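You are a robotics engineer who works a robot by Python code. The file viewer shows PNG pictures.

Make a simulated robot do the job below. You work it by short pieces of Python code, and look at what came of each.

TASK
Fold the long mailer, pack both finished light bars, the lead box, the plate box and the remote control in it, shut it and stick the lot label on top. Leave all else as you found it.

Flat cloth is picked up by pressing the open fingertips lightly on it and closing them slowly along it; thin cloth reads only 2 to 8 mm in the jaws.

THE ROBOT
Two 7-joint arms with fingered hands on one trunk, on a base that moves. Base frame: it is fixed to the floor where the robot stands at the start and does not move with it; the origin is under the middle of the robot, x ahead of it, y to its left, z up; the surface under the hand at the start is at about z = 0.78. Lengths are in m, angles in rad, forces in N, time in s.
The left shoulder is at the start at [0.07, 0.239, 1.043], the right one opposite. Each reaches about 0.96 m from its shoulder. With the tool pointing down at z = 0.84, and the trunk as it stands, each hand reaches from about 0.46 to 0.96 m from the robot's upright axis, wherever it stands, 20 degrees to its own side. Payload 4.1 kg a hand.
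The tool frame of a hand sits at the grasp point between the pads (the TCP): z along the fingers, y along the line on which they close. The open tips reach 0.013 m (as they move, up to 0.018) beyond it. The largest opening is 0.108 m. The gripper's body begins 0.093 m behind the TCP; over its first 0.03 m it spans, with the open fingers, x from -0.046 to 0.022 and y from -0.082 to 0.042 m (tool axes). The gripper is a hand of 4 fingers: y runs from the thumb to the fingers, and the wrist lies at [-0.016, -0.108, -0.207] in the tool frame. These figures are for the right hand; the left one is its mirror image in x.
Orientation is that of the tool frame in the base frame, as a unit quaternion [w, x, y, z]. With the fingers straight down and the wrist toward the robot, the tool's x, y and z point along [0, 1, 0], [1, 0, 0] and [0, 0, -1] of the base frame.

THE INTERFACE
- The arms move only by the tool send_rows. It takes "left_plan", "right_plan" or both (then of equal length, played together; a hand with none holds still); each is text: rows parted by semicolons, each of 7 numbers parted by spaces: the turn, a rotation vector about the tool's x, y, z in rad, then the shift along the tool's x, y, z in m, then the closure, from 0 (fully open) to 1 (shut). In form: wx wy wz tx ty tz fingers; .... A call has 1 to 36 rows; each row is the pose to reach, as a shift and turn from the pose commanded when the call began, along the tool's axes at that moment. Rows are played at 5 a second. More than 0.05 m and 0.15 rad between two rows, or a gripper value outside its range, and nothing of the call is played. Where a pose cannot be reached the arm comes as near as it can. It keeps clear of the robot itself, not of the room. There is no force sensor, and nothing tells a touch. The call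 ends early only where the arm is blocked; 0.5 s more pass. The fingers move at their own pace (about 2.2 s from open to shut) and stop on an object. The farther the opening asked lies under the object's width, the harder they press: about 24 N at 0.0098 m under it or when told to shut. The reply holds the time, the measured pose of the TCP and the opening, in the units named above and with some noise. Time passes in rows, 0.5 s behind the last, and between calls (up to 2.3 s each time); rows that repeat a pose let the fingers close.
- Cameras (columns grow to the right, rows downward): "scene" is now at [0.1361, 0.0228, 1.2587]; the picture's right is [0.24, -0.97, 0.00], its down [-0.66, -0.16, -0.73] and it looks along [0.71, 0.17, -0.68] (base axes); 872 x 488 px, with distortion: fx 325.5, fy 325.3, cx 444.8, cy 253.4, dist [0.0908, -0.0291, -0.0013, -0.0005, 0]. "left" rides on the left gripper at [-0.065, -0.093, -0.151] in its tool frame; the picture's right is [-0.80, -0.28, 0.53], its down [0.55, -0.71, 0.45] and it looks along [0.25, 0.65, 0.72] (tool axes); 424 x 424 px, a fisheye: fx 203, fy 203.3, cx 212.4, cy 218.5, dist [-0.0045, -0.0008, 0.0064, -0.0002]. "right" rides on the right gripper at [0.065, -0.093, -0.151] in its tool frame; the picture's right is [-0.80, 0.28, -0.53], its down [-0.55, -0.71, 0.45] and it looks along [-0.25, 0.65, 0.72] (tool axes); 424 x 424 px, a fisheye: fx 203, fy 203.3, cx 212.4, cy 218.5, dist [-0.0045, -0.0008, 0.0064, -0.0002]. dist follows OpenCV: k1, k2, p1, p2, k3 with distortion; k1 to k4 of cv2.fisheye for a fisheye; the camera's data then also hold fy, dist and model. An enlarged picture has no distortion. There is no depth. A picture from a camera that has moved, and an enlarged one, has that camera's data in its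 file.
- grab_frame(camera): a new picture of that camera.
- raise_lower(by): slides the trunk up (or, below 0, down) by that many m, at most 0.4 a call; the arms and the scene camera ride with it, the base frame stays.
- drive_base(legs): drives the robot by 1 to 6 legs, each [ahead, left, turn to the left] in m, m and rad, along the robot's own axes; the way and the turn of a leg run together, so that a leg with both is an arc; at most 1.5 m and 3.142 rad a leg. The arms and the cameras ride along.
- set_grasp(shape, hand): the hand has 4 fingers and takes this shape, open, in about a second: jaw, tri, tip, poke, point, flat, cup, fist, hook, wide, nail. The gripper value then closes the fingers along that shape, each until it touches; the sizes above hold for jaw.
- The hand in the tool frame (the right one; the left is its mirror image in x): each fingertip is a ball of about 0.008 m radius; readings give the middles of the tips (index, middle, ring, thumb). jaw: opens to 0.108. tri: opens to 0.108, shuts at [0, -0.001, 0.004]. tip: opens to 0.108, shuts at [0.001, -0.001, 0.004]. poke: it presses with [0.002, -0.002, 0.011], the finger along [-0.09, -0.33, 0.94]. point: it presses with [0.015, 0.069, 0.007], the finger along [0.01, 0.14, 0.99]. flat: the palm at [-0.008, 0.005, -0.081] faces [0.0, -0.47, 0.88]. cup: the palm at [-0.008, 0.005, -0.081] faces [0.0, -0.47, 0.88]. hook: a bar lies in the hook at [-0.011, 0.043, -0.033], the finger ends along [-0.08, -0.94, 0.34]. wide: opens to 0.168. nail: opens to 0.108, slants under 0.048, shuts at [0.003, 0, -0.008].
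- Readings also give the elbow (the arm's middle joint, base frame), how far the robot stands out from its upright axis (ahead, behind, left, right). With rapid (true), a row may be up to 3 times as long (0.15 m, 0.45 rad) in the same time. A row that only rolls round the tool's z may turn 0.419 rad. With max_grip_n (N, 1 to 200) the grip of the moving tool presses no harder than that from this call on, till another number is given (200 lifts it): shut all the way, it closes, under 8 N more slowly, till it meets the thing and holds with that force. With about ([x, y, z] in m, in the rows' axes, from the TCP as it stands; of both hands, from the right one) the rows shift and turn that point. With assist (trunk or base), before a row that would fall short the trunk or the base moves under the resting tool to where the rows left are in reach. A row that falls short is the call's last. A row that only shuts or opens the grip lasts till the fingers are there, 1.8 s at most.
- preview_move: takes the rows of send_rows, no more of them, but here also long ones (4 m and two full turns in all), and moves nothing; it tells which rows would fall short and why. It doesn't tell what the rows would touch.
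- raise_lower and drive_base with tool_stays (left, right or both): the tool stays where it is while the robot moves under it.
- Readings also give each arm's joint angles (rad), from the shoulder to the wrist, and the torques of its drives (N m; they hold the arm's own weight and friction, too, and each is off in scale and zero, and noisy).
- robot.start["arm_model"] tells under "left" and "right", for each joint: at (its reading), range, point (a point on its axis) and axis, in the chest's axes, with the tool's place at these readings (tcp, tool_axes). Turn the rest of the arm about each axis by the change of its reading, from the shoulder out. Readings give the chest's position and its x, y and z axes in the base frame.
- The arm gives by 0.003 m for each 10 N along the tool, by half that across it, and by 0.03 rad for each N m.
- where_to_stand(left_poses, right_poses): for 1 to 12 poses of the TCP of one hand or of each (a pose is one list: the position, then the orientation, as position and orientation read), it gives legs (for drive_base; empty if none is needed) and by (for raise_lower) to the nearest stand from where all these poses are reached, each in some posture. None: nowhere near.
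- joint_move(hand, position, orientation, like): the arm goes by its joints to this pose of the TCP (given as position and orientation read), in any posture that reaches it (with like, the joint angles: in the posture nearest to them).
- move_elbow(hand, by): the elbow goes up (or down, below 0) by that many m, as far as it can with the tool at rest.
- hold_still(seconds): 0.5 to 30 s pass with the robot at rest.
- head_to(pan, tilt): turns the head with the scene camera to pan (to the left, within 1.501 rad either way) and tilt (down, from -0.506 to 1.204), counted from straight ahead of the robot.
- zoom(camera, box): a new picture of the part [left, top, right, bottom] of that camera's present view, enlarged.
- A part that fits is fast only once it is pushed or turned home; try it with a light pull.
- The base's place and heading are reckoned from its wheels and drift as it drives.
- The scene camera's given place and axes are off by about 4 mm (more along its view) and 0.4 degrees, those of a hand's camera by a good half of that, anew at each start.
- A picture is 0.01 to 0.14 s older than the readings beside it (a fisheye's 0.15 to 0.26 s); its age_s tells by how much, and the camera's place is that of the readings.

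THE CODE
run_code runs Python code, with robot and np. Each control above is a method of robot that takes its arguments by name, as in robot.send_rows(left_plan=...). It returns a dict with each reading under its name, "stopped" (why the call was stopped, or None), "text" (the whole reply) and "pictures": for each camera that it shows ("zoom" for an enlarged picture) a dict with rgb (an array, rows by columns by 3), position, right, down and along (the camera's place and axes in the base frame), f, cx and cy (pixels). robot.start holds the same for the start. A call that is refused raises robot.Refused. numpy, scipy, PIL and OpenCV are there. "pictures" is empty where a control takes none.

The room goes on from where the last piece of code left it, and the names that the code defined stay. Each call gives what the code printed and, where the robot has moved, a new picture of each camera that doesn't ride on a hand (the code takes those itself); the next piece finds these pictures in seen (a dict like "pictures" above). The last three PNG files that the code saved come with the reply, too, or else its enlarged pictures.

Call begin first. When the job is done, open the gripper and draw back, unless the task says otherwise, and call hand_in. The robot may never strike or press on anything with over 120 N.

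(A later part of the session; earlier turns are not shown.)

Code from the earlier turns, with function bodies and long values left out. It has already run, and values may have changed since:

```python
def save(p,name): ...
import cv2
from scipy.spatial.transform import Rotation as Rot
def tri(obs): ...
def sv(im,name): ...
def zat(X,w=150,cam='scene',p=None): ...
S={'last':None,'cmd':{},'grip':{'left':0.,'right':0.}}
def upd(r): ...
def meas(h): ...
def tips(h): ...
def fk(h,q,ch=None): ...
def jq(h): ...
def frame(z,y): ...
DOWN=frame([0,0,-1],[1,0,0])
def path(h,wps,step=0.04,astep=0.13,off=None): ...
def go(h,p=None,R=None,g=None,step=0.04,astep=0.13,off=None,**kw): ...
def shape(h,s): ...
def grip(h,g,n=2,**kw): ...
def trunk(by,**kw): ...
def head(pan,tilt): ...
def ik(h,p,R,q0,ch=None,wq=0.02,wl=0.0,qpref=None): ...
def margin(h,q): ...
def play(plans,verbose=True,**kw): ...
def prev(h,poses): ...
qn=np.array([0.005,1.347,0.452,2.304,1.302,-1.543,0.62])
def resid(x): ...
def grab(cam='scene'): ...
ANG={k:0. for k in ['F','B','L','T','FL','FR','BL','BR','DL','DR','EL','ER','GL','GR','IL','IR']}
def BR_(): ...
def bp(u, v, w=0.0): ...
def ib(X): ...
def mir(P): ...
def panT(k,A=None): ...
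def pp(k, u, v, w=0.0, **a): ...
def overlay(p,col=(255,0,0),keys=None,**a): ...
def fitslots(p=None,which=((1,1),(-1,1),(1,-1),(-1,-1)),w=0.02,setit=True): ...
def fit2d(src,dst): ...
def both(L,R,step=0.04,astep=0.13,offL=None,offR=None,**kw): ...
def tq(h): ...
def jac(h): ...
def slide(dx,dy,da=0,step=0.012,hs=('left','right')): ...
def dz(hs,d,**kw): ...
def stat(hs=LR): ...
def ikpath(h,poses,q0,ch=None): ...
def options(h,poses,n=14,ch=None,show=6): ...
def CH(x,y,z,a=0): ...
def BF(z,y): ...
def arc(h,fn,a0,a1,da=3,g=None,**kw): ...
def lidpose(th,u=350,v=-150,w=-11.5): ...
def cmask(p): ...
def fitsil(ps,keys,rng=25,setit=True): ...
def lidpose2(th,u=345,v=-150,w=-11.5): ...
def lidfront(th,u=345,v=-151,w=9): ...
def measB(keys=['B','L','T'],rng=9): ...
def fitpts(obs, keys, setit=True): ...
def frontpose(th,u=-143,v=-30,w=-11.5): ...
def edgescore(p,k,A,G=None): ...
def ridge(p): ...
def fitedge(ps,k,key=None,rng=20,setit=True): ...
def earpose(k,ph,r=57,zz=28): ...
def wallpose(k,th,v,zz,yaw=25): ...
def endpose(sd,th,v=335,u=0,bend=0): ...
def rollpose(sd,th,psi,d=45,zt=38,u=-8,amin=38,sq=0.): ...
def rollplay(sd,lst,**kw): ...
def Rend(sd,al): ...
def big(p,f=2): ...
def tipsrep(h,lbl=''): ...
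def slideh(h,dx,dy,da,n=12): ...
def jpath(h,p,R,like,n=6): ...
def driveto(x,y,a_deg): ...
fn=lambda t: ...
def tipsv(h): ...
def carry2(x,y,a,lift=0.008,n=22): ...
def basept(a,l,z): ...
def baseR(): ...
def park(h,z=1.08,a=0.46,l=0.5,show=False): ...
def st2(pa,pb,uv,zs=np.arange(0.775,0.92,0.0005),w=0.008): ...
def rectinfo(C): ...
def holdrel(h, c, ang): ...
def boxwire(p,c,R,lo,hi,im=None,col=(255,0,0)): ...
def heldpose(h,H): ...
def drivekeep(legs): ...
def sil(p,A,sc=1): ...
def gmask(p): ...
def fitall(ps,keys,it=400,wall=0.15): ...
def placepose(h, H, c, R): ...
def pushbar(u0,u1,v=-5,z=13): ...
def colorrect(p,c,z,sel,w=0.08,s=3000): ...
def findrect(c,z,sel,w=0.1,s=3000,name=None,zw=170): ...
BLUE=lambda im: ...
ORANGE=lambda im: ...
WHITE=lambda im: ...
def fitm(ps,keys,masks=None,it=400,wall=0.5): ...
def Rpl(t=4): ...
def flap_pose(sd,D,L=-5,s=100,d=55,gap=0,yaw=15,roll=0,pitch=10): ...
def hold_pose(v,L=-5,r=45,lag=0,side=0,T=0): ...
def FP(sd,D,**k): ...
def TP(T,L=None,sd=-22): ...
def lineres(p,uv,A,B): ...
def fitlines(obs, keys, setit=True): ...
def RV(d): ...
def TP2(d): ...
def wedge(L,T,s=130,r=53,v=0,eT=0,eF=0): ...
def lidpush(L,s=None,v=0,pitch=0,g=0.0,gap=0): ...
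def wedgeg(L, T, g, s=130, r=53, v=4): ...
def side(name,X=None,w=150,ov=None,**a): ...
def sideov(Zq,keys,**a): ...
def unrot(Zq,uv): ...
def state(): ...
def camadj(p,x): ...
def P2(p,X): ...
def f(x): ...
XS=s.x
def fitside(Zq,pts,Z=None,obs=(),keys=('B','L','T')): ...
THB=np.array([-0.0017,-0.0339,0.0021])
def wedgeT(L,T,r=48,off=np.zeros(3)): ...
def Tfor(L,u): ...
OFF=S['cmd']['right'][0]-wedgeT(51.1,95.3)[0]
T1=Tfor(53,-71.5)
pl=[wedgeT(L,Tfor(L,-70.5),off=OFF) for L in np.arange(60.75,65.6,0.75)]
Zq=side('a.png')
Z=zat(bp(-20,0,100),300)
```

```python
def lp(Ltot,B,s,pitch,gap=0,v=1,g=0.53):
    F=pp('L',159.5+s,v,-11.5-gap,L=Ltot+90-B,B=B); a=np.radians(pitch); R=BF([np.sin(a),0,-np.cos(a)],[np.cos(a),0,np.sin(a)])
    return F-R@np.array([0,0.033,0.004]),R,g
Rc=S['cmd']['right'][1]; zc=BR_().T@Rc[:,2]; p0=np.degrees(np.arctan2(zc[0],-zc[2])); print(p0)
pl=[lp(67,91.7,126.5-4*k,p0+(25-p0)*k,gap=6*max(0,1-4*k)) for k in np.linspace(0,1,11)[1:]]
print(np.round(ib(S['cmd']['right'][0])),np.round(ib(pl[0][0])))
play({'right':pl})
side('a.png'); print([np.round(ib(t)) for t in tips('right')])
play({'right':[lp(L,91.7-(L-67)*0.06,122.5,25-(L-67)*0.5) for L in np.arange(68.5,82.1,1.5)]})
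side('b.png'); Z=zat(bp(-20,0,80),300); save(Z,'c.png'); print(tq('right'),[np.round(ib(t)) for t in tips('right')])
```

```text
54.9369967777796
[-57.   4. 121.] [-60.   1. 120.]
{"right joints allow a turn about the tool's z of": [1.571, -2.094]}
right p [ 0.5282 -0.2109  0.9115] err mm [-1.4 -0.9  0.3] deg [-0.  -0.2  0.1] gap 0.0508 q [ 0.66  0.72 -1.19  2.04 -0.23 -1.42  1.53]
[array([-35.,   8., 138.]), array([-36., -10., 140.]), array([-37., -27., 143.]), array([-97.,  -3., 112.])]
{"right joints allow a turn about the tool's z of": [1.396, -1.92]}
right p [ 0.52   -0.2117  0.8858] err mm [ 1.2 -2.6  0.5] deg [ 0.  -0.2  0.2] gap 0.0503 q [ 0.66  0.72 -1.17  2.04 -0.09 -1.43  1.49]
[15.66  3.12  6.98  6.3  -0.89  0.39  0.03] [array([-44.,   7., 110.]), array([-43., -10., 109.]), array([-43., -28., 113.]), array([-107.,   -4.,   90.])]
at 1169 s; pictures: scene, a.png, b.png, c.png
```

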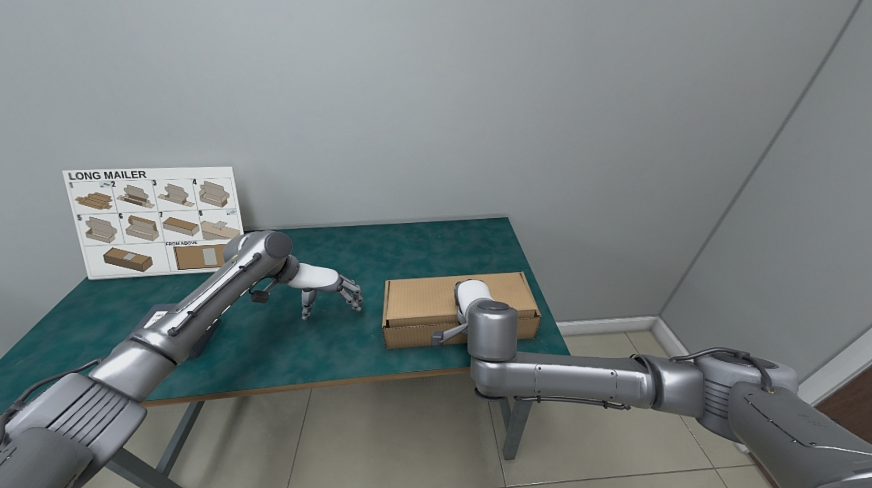

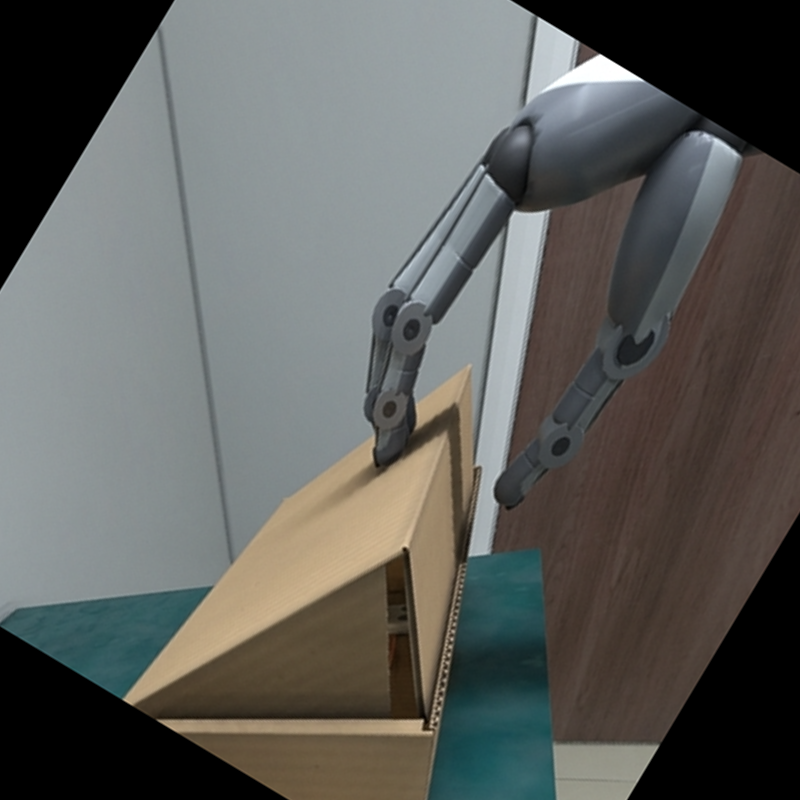

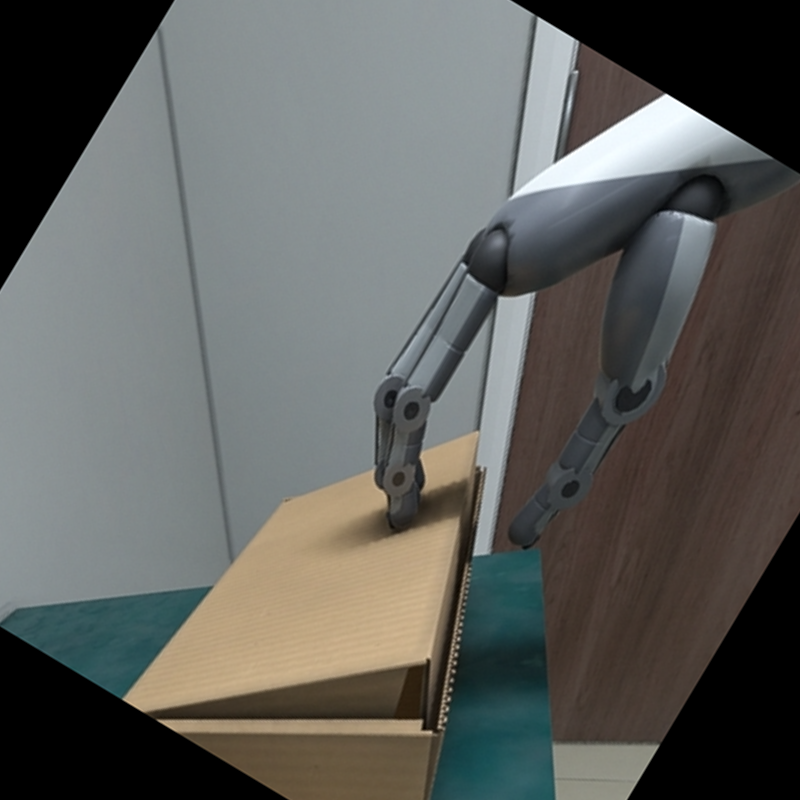

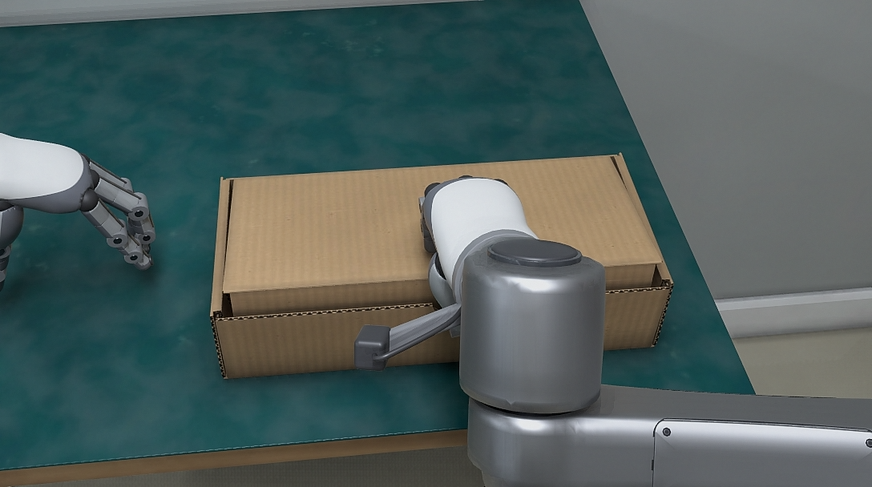

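```python
play({'right':[lp(L,90.8-(L-82)*0.12,122.5,17.5-(L-82)*0.5) for L in np.arange(83,91.6,1.0)]})
upd(robot.hold_still(seconds=1))
side('a.png',X=bp(-30,100,90)); print(tq('right'),[np.round(ib(t)) for t in tips('right')])
P,R=S['cmd']['right']
go('right',P+[0,0,0.03],step=0.004)
upd(robot.hold_still(seconds=2))
side('b.png',X=bp(-30,100,90)); Z=zat(bp(-20,0,80),300); save(Z,'c.png')
```

```text
{"right joints allow a turn about the tool's z of": [0.873, -1.571]}
right p [ 0.5163 -0.2115  0.8711] err mm [-1.  -2.5  2.3] deg [ 0.1 -0.5  0.3] gap 0.0492 q [ 0.66  0.71 -1.17  2.02 -0.   -1.42  1.48]
[17.08  4.48  8.08  6.51 -1.37  0.17  0.  ] [array([-47.,   7.,  91.]), array([-46., -12.,  90.]), array([-46., -28.,  94.]), array([-111.,   -5.,   76.])]
{"right joints allow a turn about the tool's z of": [0.698, -1.571]}
right p [ 0.518  -0.2111  0.899 ] err mm [ 0.7 -2.1  0.2] deg [ 0.1 -0.2  0.3] gap 0.0502 q [ 0.7   0.73 -1.14  2.07  0.05 -1.47  1.45]
at 1176 s; pictures: scene, a.png, b.png, c.png
```

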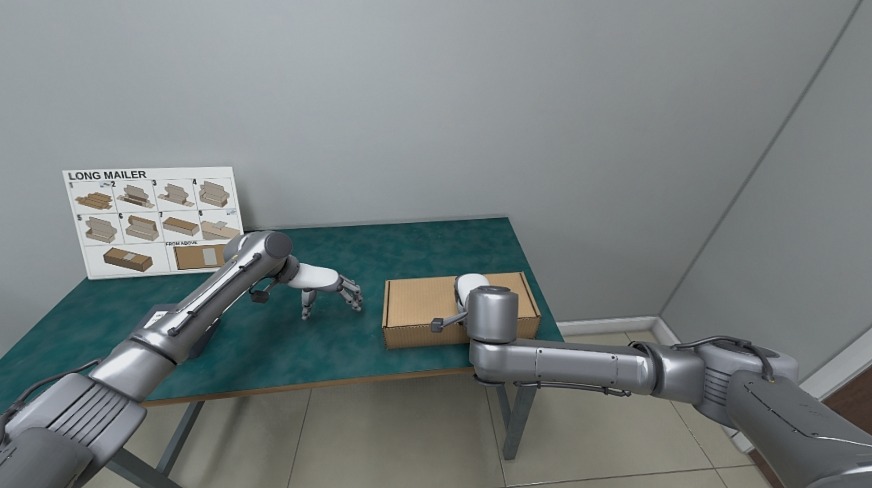

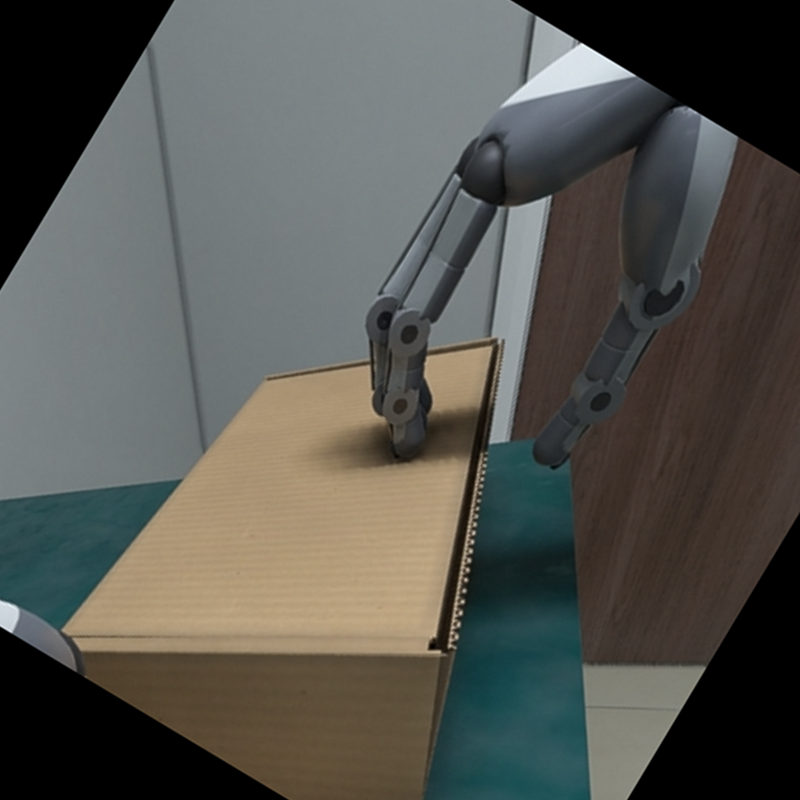

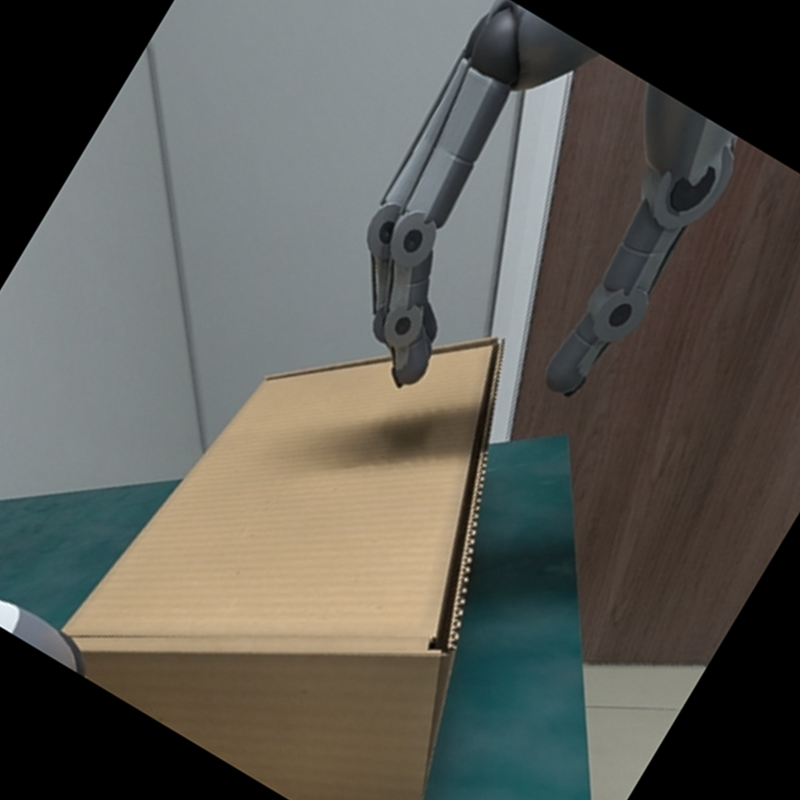

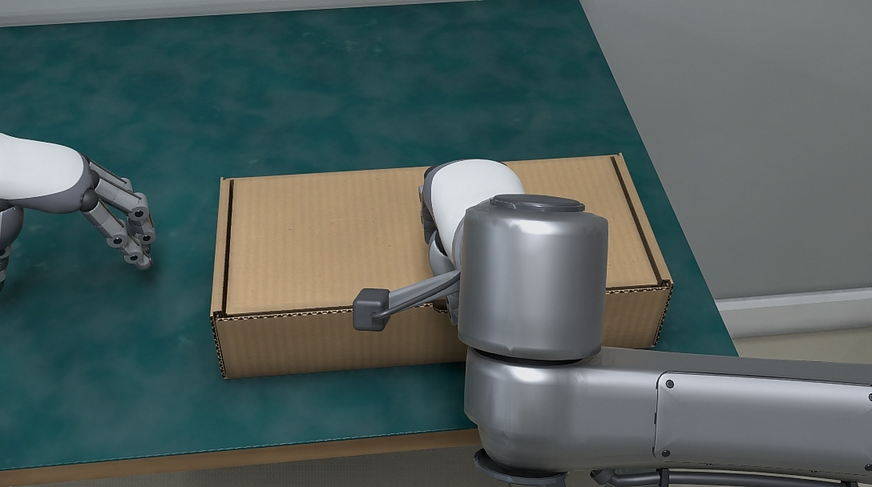

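```python
P,R=S['cmd']['right']
go('right',P+[-0.02,-0.03,0.08],verbose=False)
go('right',basept(0.50,-0.42,1.08),baseR()@DOWN,0.0)
P,R=S['cmd']['left']
go('left',P+[-0.02,0.02,0.17],verbose=False)
go('left',basept(0.48,0.50,1.10),baseR()@DOWN,0.0)
ANG.update(B=90,L=90,T=88,F=87.5,DL=92,DR=92)
Z=zat(bp(-20,0,60),260); save(Z,'a.png')
head(0.55,0.65)
pA=grab(); ZA=zat([0.62,0.46,0.85],140,p=pA); save(ZA,'b.png')
```

```text
{"right joints allow a turn about the tool's z of": [1.92, -4.014]}
right p [ 0.3934 -0.5008  1.0777] err mm [-0.8  0.6 -2.3] deg [ 0.2 -0.3  0.2] gap 0.1054 q [ 0.31  1.94 -0.55  2.43  0.99 -0.76  1.17]
{"left joints allow a turn about the tool's z of": [3.665, -2.094]}
left p [0.3772 0.4196 1.0996] err mm [-3.5  1.  -0.4] deg [0.1 0.1 0.2] gap 0.1079 q [-0.15  1.3   0.43  2.31  1.2  -1.42  0.58]
at 1186 s; pictures: scene, a.png, b.png
```

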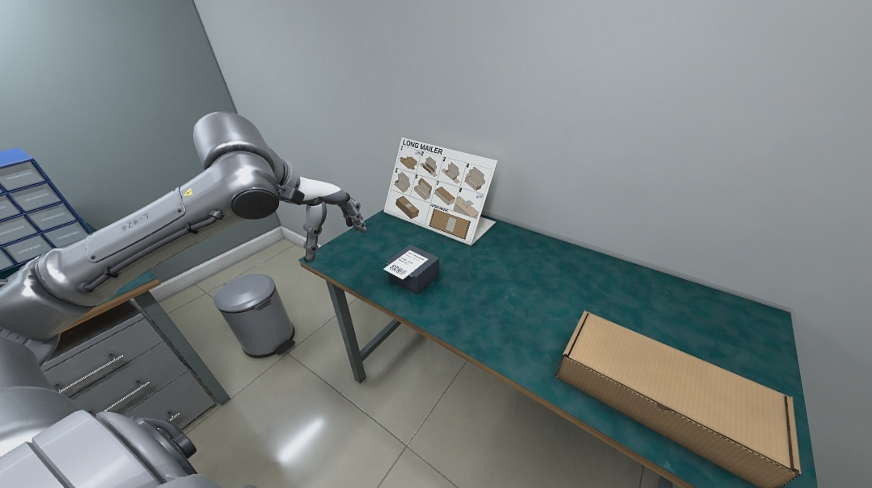

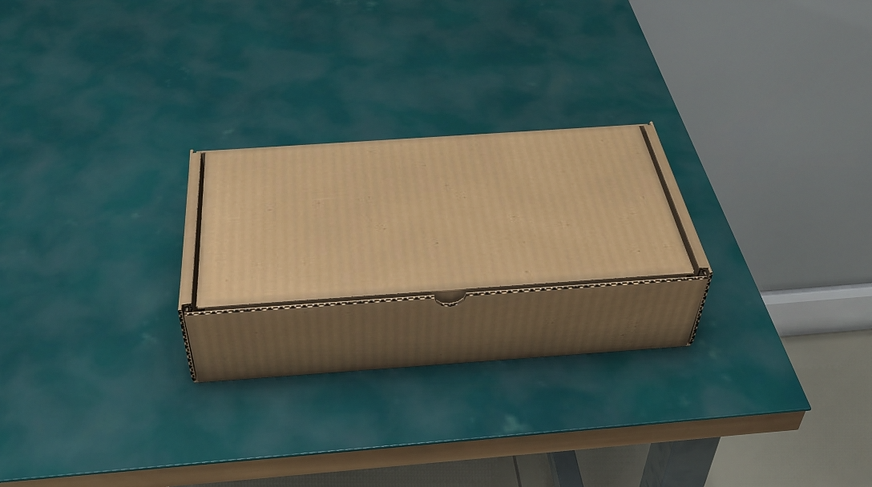

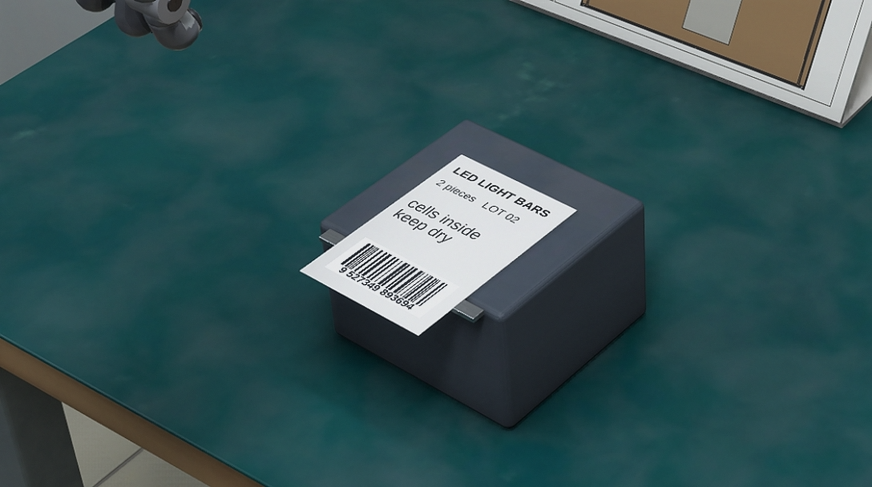

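```python
driveto(-0.14,0.20,0)
head(0.32,0.62)
pA=grab(); ZA=zat([0.61,0.46,0.85],110,p=pA); save(ZA,'a.png'); save(pA,'c.png')
print(meas('left')[0],meas('right')[0],S['last']['stands out'])
```

```text
[-0.1382, 0.2024, -0.008]
[0.3396 0.7024 1.1   ] [ 0.3571 -0.218   1.0793] [0.579, 0.289, 0.691, 0.683]
at 1190 s; pictures: scene, a.png, c.png
```

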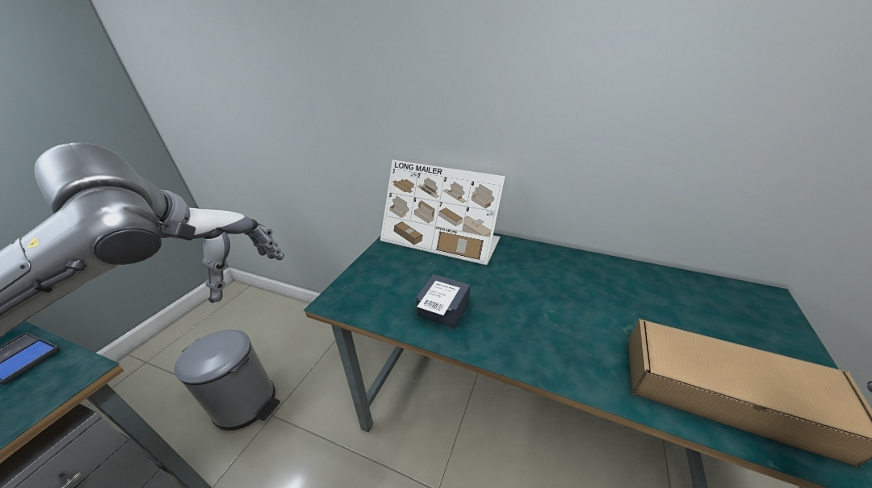

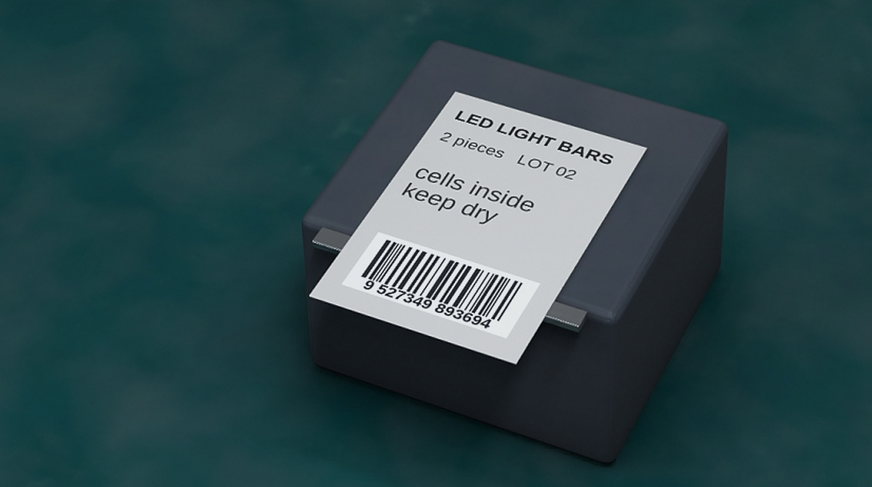

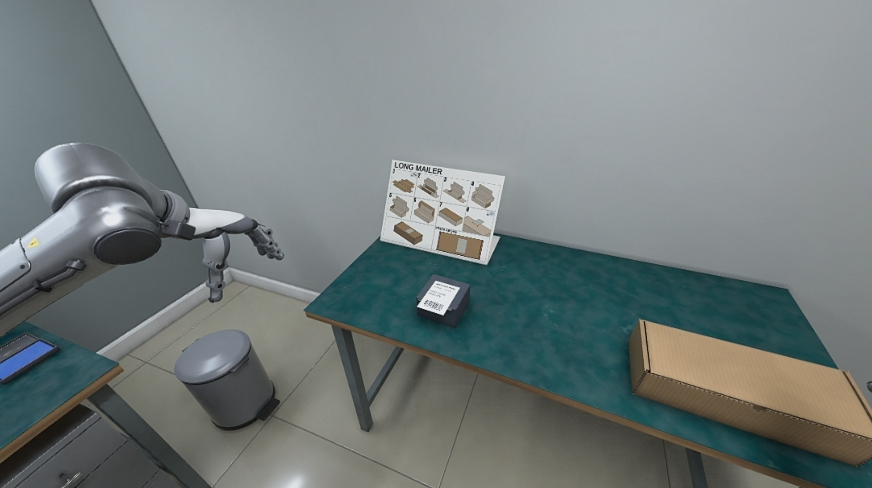

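```python
trunk(-0.20)
pB=grab(); ZB=zat([0.61,0.46,0.85],110,p=pB); save(ZB,'a.png')
def labcorners(Z):
    im=Z['rgb'].astype(int); m=((im.min(2)>120)&(im.max(2)-im.min(2)<40)).astype(np.uint8)
    m=cv2.morphologyEx(m,cv2.MORPH_OPEN,np.ones((3,3),np.uint8))
    cs,_=cv2.findContours(m,cv2.RETR_EXTERNAL,cv2.CHAIN_APPROX_NONE); cn=max(cs,key=cv2.contourArea)
    hull=cv2.convexHull(cn); ap=cv2.approxPolyDP(hull,12,True)[:,0].astype(float); P=cn[:,0].astype(float); ls=[]
    for i in range(len(ap)):
        a,b=ap[i],ap[(i+1)%len(ap)]; e=(b-a)/np.linalg.norm(b-a); t=(P-a)@e; d=np.abs((P-a)@[-e[1],e[0]])
        Q=P[(d<4)&(t>10)&(t<np.linalg.norm(b-a)-10)]; l=cv2.fitLine(Q.astype(np.float32),cv2.DIST_HUBER,0,.01,.01).ravel(); ls.append(l)
    out=[]
    for i in range(len(ls)):
        a,b=ls[i-1],ls[i]; t=np.linalg.solve(np.c_[a[:2],-b[:2]],b[2:]-a[2:]); out.append(a[2:]+t[0]*a[:2])
    out=np.array(out); c=out.mean(0); return out[np.argsort(np.arctan2(out[:,1]-c[1],out[:,0]-c[0]))]
cA=labcorners(ZA); cB=labcorners(ZB); print(cA,cB)
for a,b in zip(cA,cB): print(tri([(ZA,a),(ZB,b)]))
```

```text
[[454.8981  91.4711]
 [646.1522 147.6796]
 [515.3854 363.2336]
 [308.8367 295.391 ]] [[457.9331 101.1112]
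 [678.3204 150.9925]
 [527.1552 346.9787]
 [285.9476 284.9791]]
(array([0.681 , 0.4773, 0.856 ]), array([0.0001, 0.0001]))
(array([0.6721, 0.4021, 0.8561]), array([0., 0.]))
(array([0.559 , 0.4152, 0.8561]), array([0.0001, 0.0001]))
(array([0.5679, 0.4906, 0.856 ]), array([0., 0.]))
at 1193 s; pictures: scene, a.png
```

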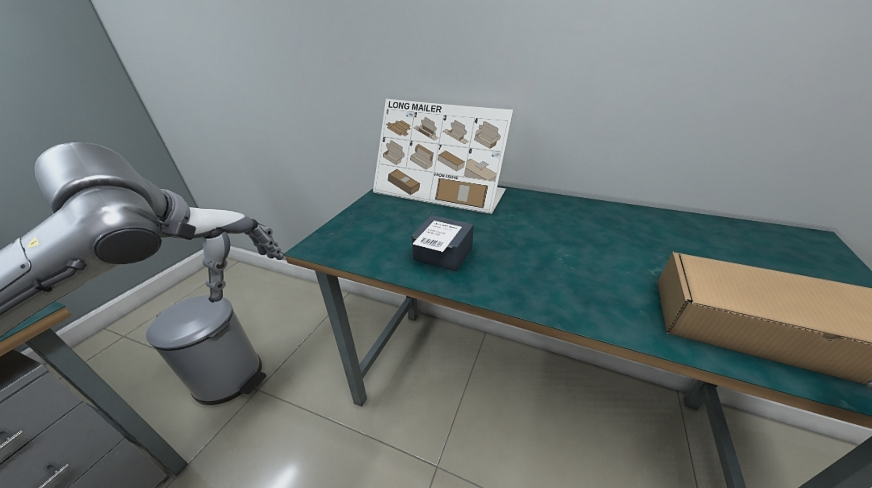

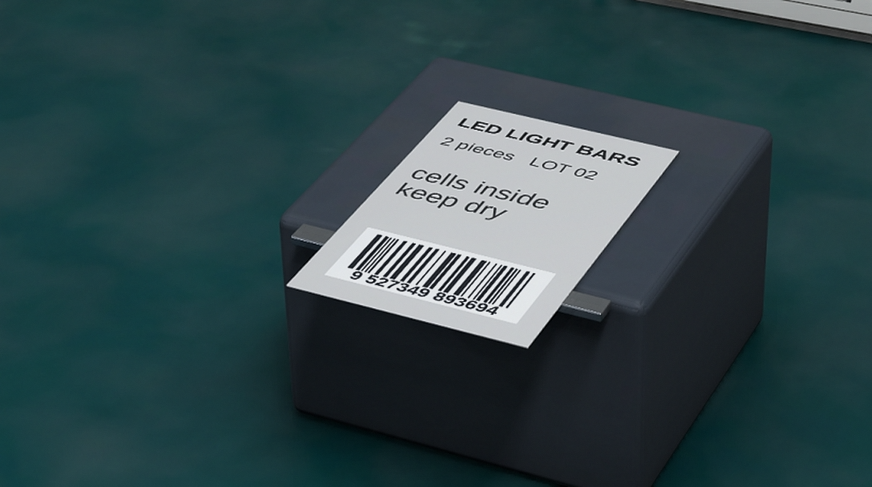

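```python
LC=np.array([tri([(ZA,a),(ZB,b)])[0] for a,b in zip(cA,cB)])
N0=(LC[2]+LC[3])/2; U=(LC[0]+LC[1])/2-N0; LL=np.linalg.norm(U); U/=LL; U[2]=0; V=np.array([-U[1],U[0],0]); print(N0,U,LL)
def lab(X): return np.round(np.array([(X-N0)@U,(X-N0)@V,X[2]-N0[2]])*1000,1)
for a,b in [((312,243),(292,238)),((582,326),(604,315)),((587,312),(611,301)),((613,319),(642,310)),((304,217),(281,217))]: X,r=tri([(ZA,a),(ZB,b)]); print(lab(X),r)
PR0=[tri([(ZA,a),(ZB,b)])[0] for a,b in [((613,319),(642,310)),((304,217),(281,217))]]
Rp=frame(U,[0,0,1])
def labpose(d,dz=0,pitch=0): return N0+U*d/1000+[0,0,dz/1000],frame(U-np.array([0,0,np.tan(np.radians(pitch))]),[0,0,1])
print(S['last']['chest position'])
for zc in (1.05,1.13,1.2):
    ch=CH(-0.133,0.203,zc,-0.4); ps=[labpose(-120,120,60),labpose(-90,40,25),labpose(-60),labpose(10),labpose(-40,60)]
    qs,w=ikpath('left',ps,ik('left',*ps[0],qn,ch)[0],ch); print(zc,np.round(w,3),[float(round(margin('left',q).min(),2)) for q in qs],np.round(qs[3],2),np.round(fk('left',qs[3],ch)[2][3:],2).tolist())
```

```text
[0.5635 0.4529 0.8561] [ 0.9932 -0.116   0.    ] 0.11389119462227507
[23.4 49.  -0.9] [0.0002 0.0002]
[ 26.2 -50.2  -2.5] [0.0001 0.0001]
[ 31.7 -49.8  -1.2] [0.0001 0.0001]
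[ 34.8 -58.   -4. ] [0.0002 0.0002]
[35.9 59.3 -3.5] [0.0001 0.0001]
[-0.1353, 0.2049, 1.0516]
1.05 [0. 0.] [0.03, 0.33, 0.13, 0.24, 0.22] [ 1.22  0.94 -2.11  1.51 -1.04 -1.76  2.74] [[0.25, 0.67, 1.01], [0.31, 0.64, 0.92], [0.37, 0.49, 0.75], [0.41, 0.49, 0.78]]
1.13 [0. 0.] [0.03, 0.39, 0.45, 0.45, 0.45] [ 0.17  0.05 -0.04  1.46  0.02  0.59  0.05] [[0.03, 0.45, 0.76], [0.14, 0.45, 0.73], [0.37, 0.49, 0.75], [0.41, 0.49, 0.78]]
1.2 [0. 0.] [0.11, 0.51, 0.47, 0.48, 0.47] [ 0.19  0.08 -0.09  1.23  0.11  0.81 -0.01] [[0.04, 0.46, 0.83], [0.14, 0.45, 0.78], [0.37, 0.49, 0.75], [0.41, 0.49, 0.78]]
at 1193 s; pictures: none, as the robot has not moved
```

```python
trunk(0.15)
shape('left','tri')
pa=labpose(-130,90,40); pb=labpose(-75,8,5)
pl=path('left',[(pa[0],pa[1],0.6),(pb[0],pb[1],0.6)],step=0.03)
print(prev('left',pl+[(*labpose(9,1,2),0.6)]))
qs,w=ikpath('left',[(p,R) for p,R,g in pl],jq('left'),None); print(np.round(qs[-1],2),w,min(margin('left',q).min() for q in qs))
play({'left':pl})
print(lab(meas('left')[0]),np.round(fk('left',jq('left'))[2],3))
Z=zat(N0,200); save(Z,'a.png')
q=grab('left'); sv(cv2.resize(q['rgb'],(848,848)),'b.png')
```

```text
every row is in reach
left fingertips at the last pose, as now bent (base frame): [[0.579, 0.441, 0.92], [0.581, 0.459, 0.92], [0.523, 0.484, 0.852], [0.575, 0.457, 0.797]]
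[-0.04 -0.01 -0.01  1.54 -0.18  0.64  0.2 ] (np.float64(8.804528196004144e-06), np.float64(2.6884112264125922e-05)) 0.03000000000000025
{"left joints allow a turn about the tool's z of": [2.094, -0.175]}
left p [0.4893 0.4594 0.8683] err mm [ 0.3 -2.2  4.2] deg [-0.   0.1  0.4] gap 0.0434 q [-0.04 -0.02  0.    1.55 -0.19  0.63  0.2 ]
[-74.4  -2.2  12.2] [[-0.067  0.365  1.203]
 [-0.068  0.439  1.204]
 [-0.072  0.437  1.089]
 [-0.052  0.431  0.82 ]
 [ 0.052  0.432  0.782]
 [ 0.276  0.498  0.78 ]
 [ 0.322  0.493  0.809]]
at 1201 s; pictures: scene, a.png, b.png
```

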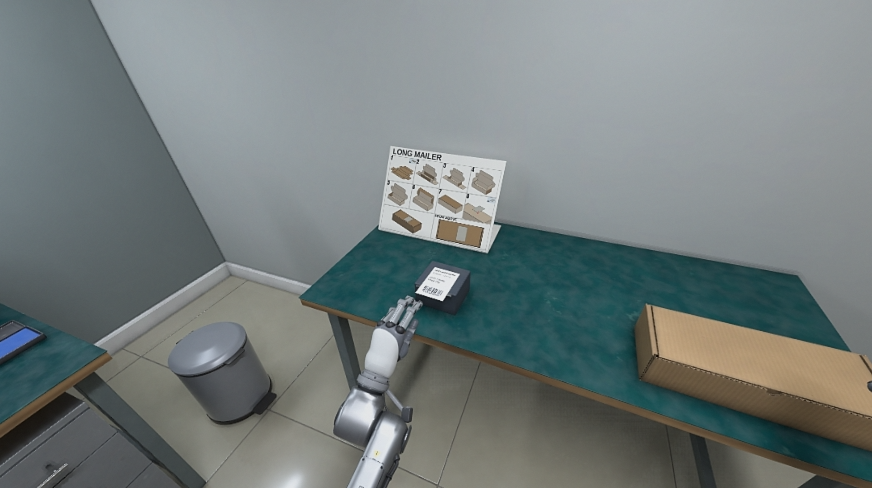

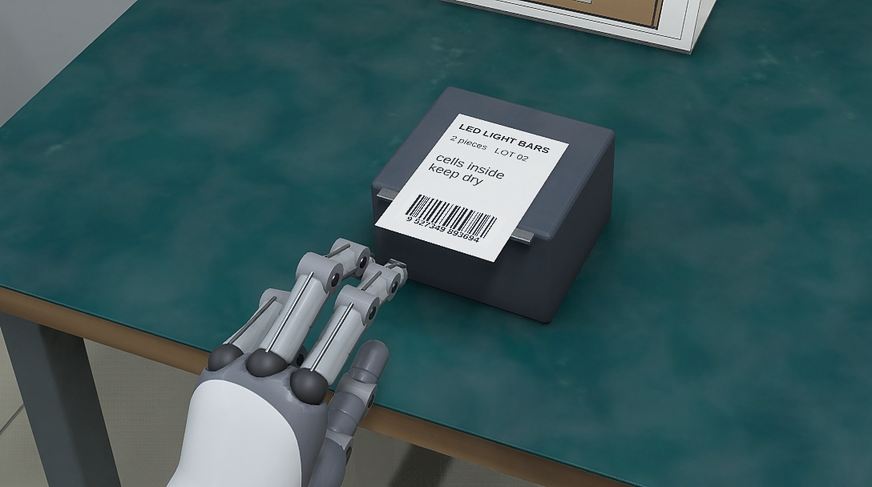

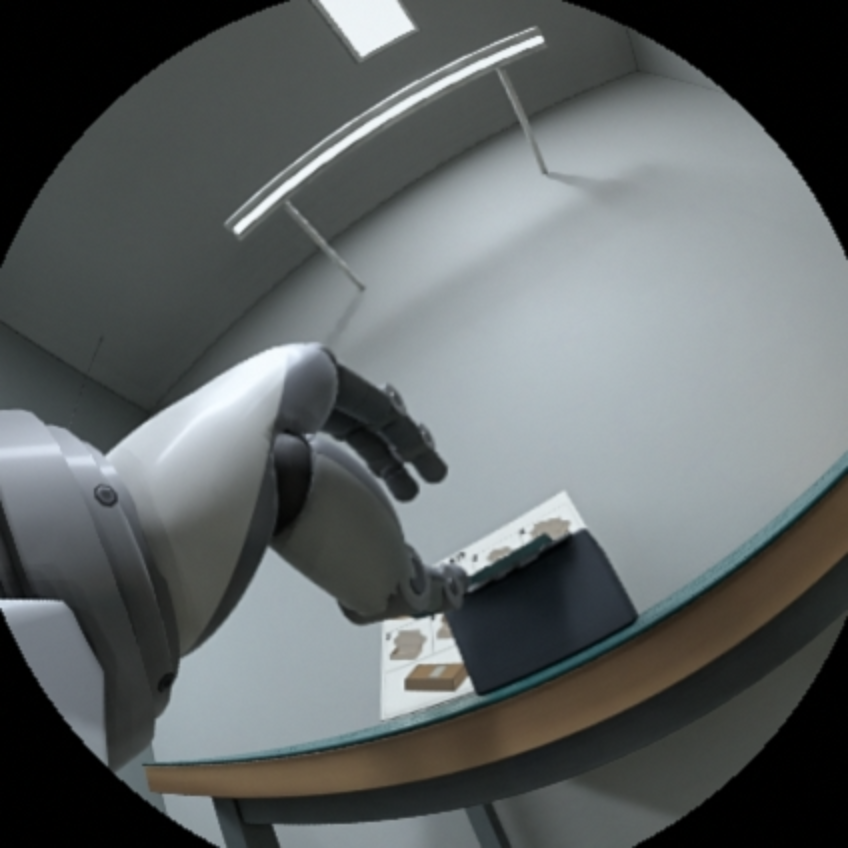

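```python
p1,R1=labpose(-25,1,2)
go('left',p1,R1,0.72,step=0.012)
e=meas('left')[0]-p1
p2,R2=labpose(8,1,2)
go('left',p2-e*0.8,R2,0.72,step=0.007)
print(lab(meas('left')[0]),[lab(t) for t in tips('left')])
Z=zat(N0+U*0.02,110); save(Z,'a.png')
q=grab('left'); Zq=zat(N0+U*0.01,130,cam='left',p=q); sv(cv2.resize(Zq['rgb'],(800,800)),'b.png')
```

```text
{"left joints allow a turn about the tool's z of": [2.094, -0.349]}
left p [0.5398 0.4542 0.8562] err mm [ 1.2 -1.6 -0.9] deg [-0.1  0.   0.3] gap 0.0333 q [ 0.1  -0.02  0.03  1.34 -0.14  0.75  0.14]
{"left joints allow a turn about the tool's z of": [2.269, -0.349]}
left p [0.5711 0.4505 0.8585] err mm [ 0.6 -2.8  0.8] deg [0.  0.1 0.1] gap 0.0306 q [ 0.19 -0.01  0.04  1.25 -0.11  0.76  0.12]
[ 7.9 -1.5  2.4] [array([ 12.8, -10.8,  24.1]), array([14.2,  8.5, 24.5]), array([-51.5,  25.5,  -3.4]), array([ 10.1,  -0.3, -20.6])]
at 1204 s; pictures: scene, a.png, b.png
```

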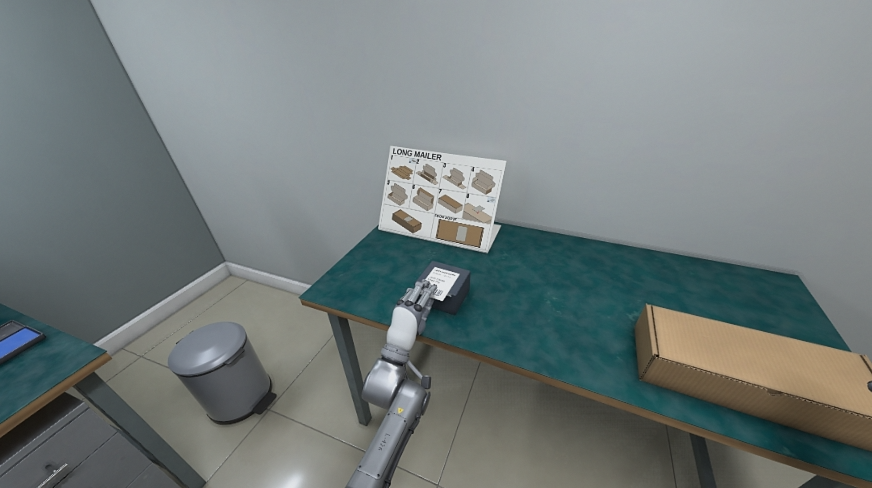

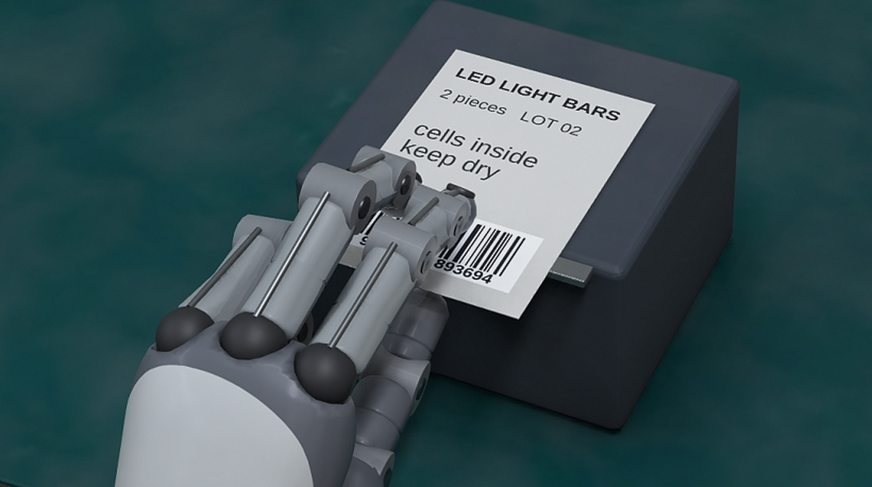

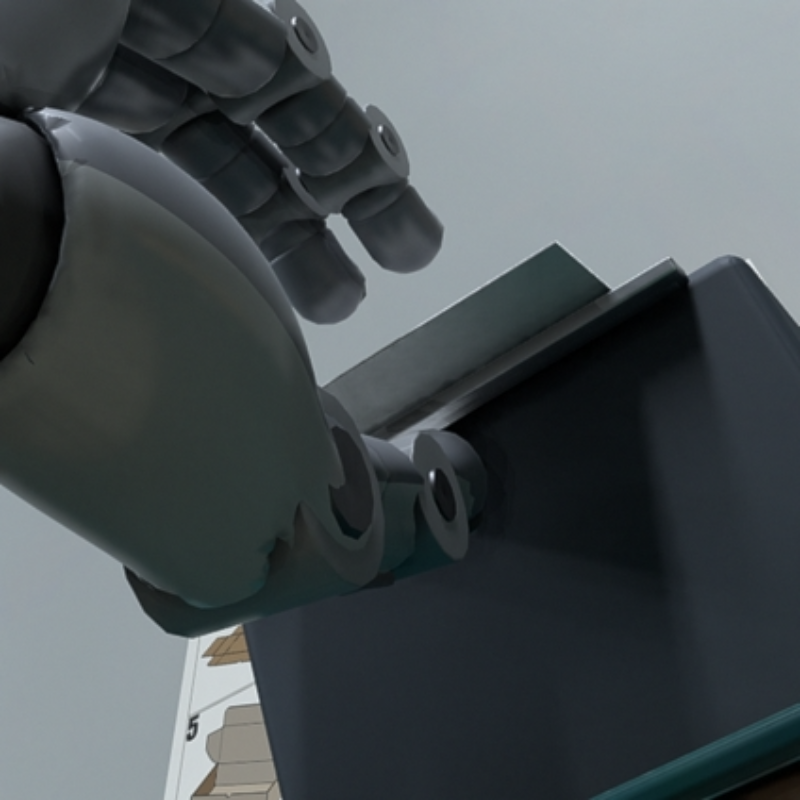

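```python
P,R=S['cmd']['left']
go('left',P+U*0.0015+V*0.001+[0,0,-0.0015],R,0.82)
grip('left',0.9,n=2,verbose=False); print(lab(meas('left')[0]),[lab(t) for t in tips('left')])
grip('left',1.0,n=5,max_grip_n=10)
print(lab(meas('left')[0]),[lab(t) for t in tips('left')])
Z=zat(N0+U*0.02,110); save(Z,'a.png')
q=grab('left'); Zq=zat(N0+U*0.01,130,cam='left',p=q); sv(cv2.resize(Zq['rgb'],(800,800)),'b.png')
```

```text
{"left joints allow a turn about the tool's z of": [2.269, -0.349]}
left p [0.5727 0.4537 0.856 ] err mm [ 0.6 -0.4 -0.2] deg [-0.1  0.   0.3] gap 0.019 q [ 0.2  -0.    0.04  1.23 -0.11  0.77  0.12]
[10.   1.1  1.7] [array([13.3, -7.9, 11.4]), array([13.3, 10.5, 11.6]), array([-52.1,  27.7,  -3.2]), array([10.6, -0.2, -7.8])]
{"left joints allow a turn about the tool's z of": [2.269, -0.349]}
left p [0.5735 0.4528 0.8579] err mm [ 1.4 -1.3  1.7] deg [0.  0.2 0.2] gap 0.006 q [ 0.2  -0.    0.04  1.23 -0.11  0.77  0.12]
[10.   1.1  1.8] [array([13.3, -8.1,  9. ]), array([14.2,  9.7,  9.5]), array([-61.4,  27.5,   0.4]), array([11.2, -1.3, -3.3])]
at 1208 s; pictures: scene, a.png, b.png
```

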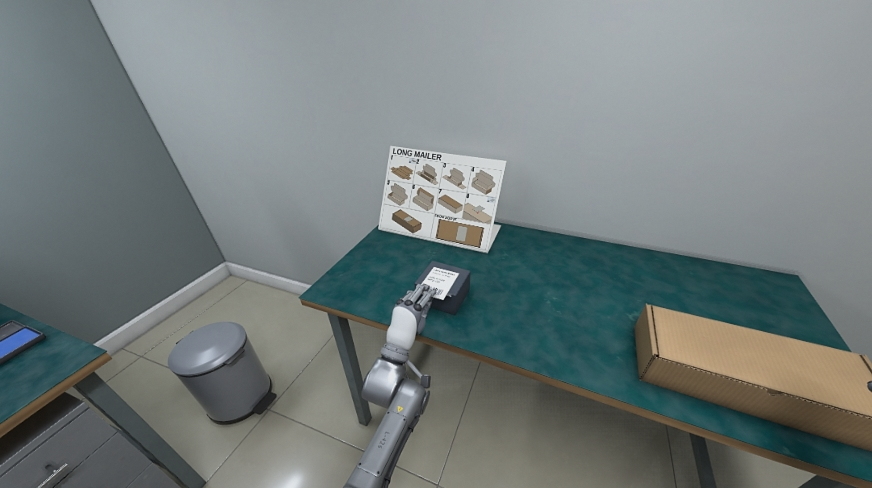

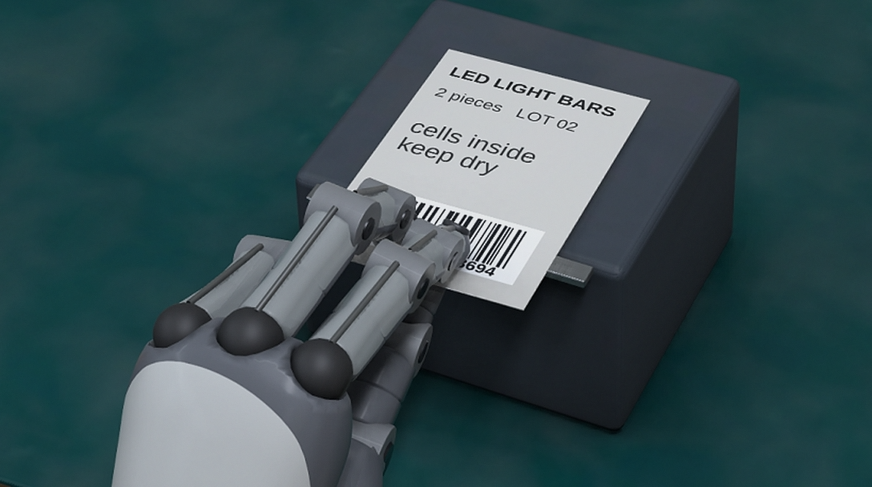

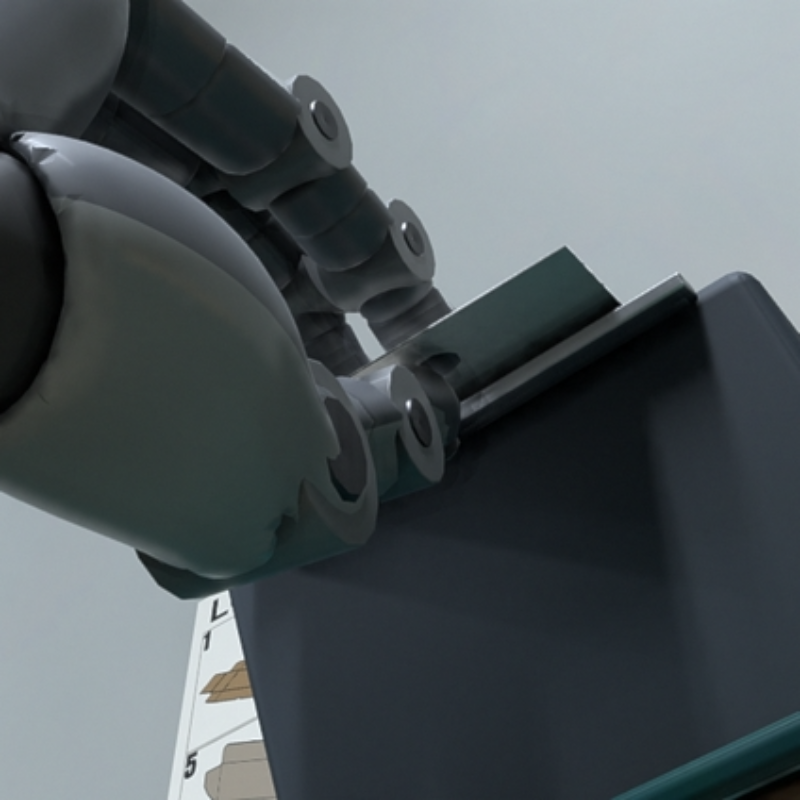

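```python
P,R=S['cmd']['left']
go('left',P+[0,0,0.010]-U*0.003,step=0.002)
Z=zat(N0+U*0.04,110); save(Z,'a.png')
go('left',P+[0,0,0.030]-U*0.010,step=0.004)
Z=zat(N0+U*0.04+[0,0,0.02],110); save(Z,'b.png')
q=grab('left'); Zq=zat(meas('left')[0]+U*0.03,150,cam='left',p=q); sv(cv2.resize(Zq['rgb'],(800,800)),'c.png')
print(S['last']['left_fingertips'])
```

```text
{"left joints allow a turn about the tool's z of": [2.269, -0.349]}
left p [0.5706 0.454  0.8669] err mm [ 1.5 -0.4  0.7] deg [-0.   0.1  0.2] gap 0.0057 q [ 0.18 -0.01  0.04  1.28 -0.12  0.74  0.13]
{"left joints allow a turn about the tool's z of": [2.269, -0.349]}
left p [0.5629 0.4544 0.8859] err mm [ 0.8 -0.9 -0.3] deg [0.  0.1 0.1] gap 0.0057 q [ 0.15 -0.01  0.04  1.37 -0.14  0.67  0.15]
[[-0.0092, 0.0073, 0.003], [0.0102, 0.0068, 0.0021], [0.0267, -0.0042, -0.0712], [-0.0024, -0.0051, 0.0014]]
at 1211 s; pictures: scene, a.png, b.png, c.png
```

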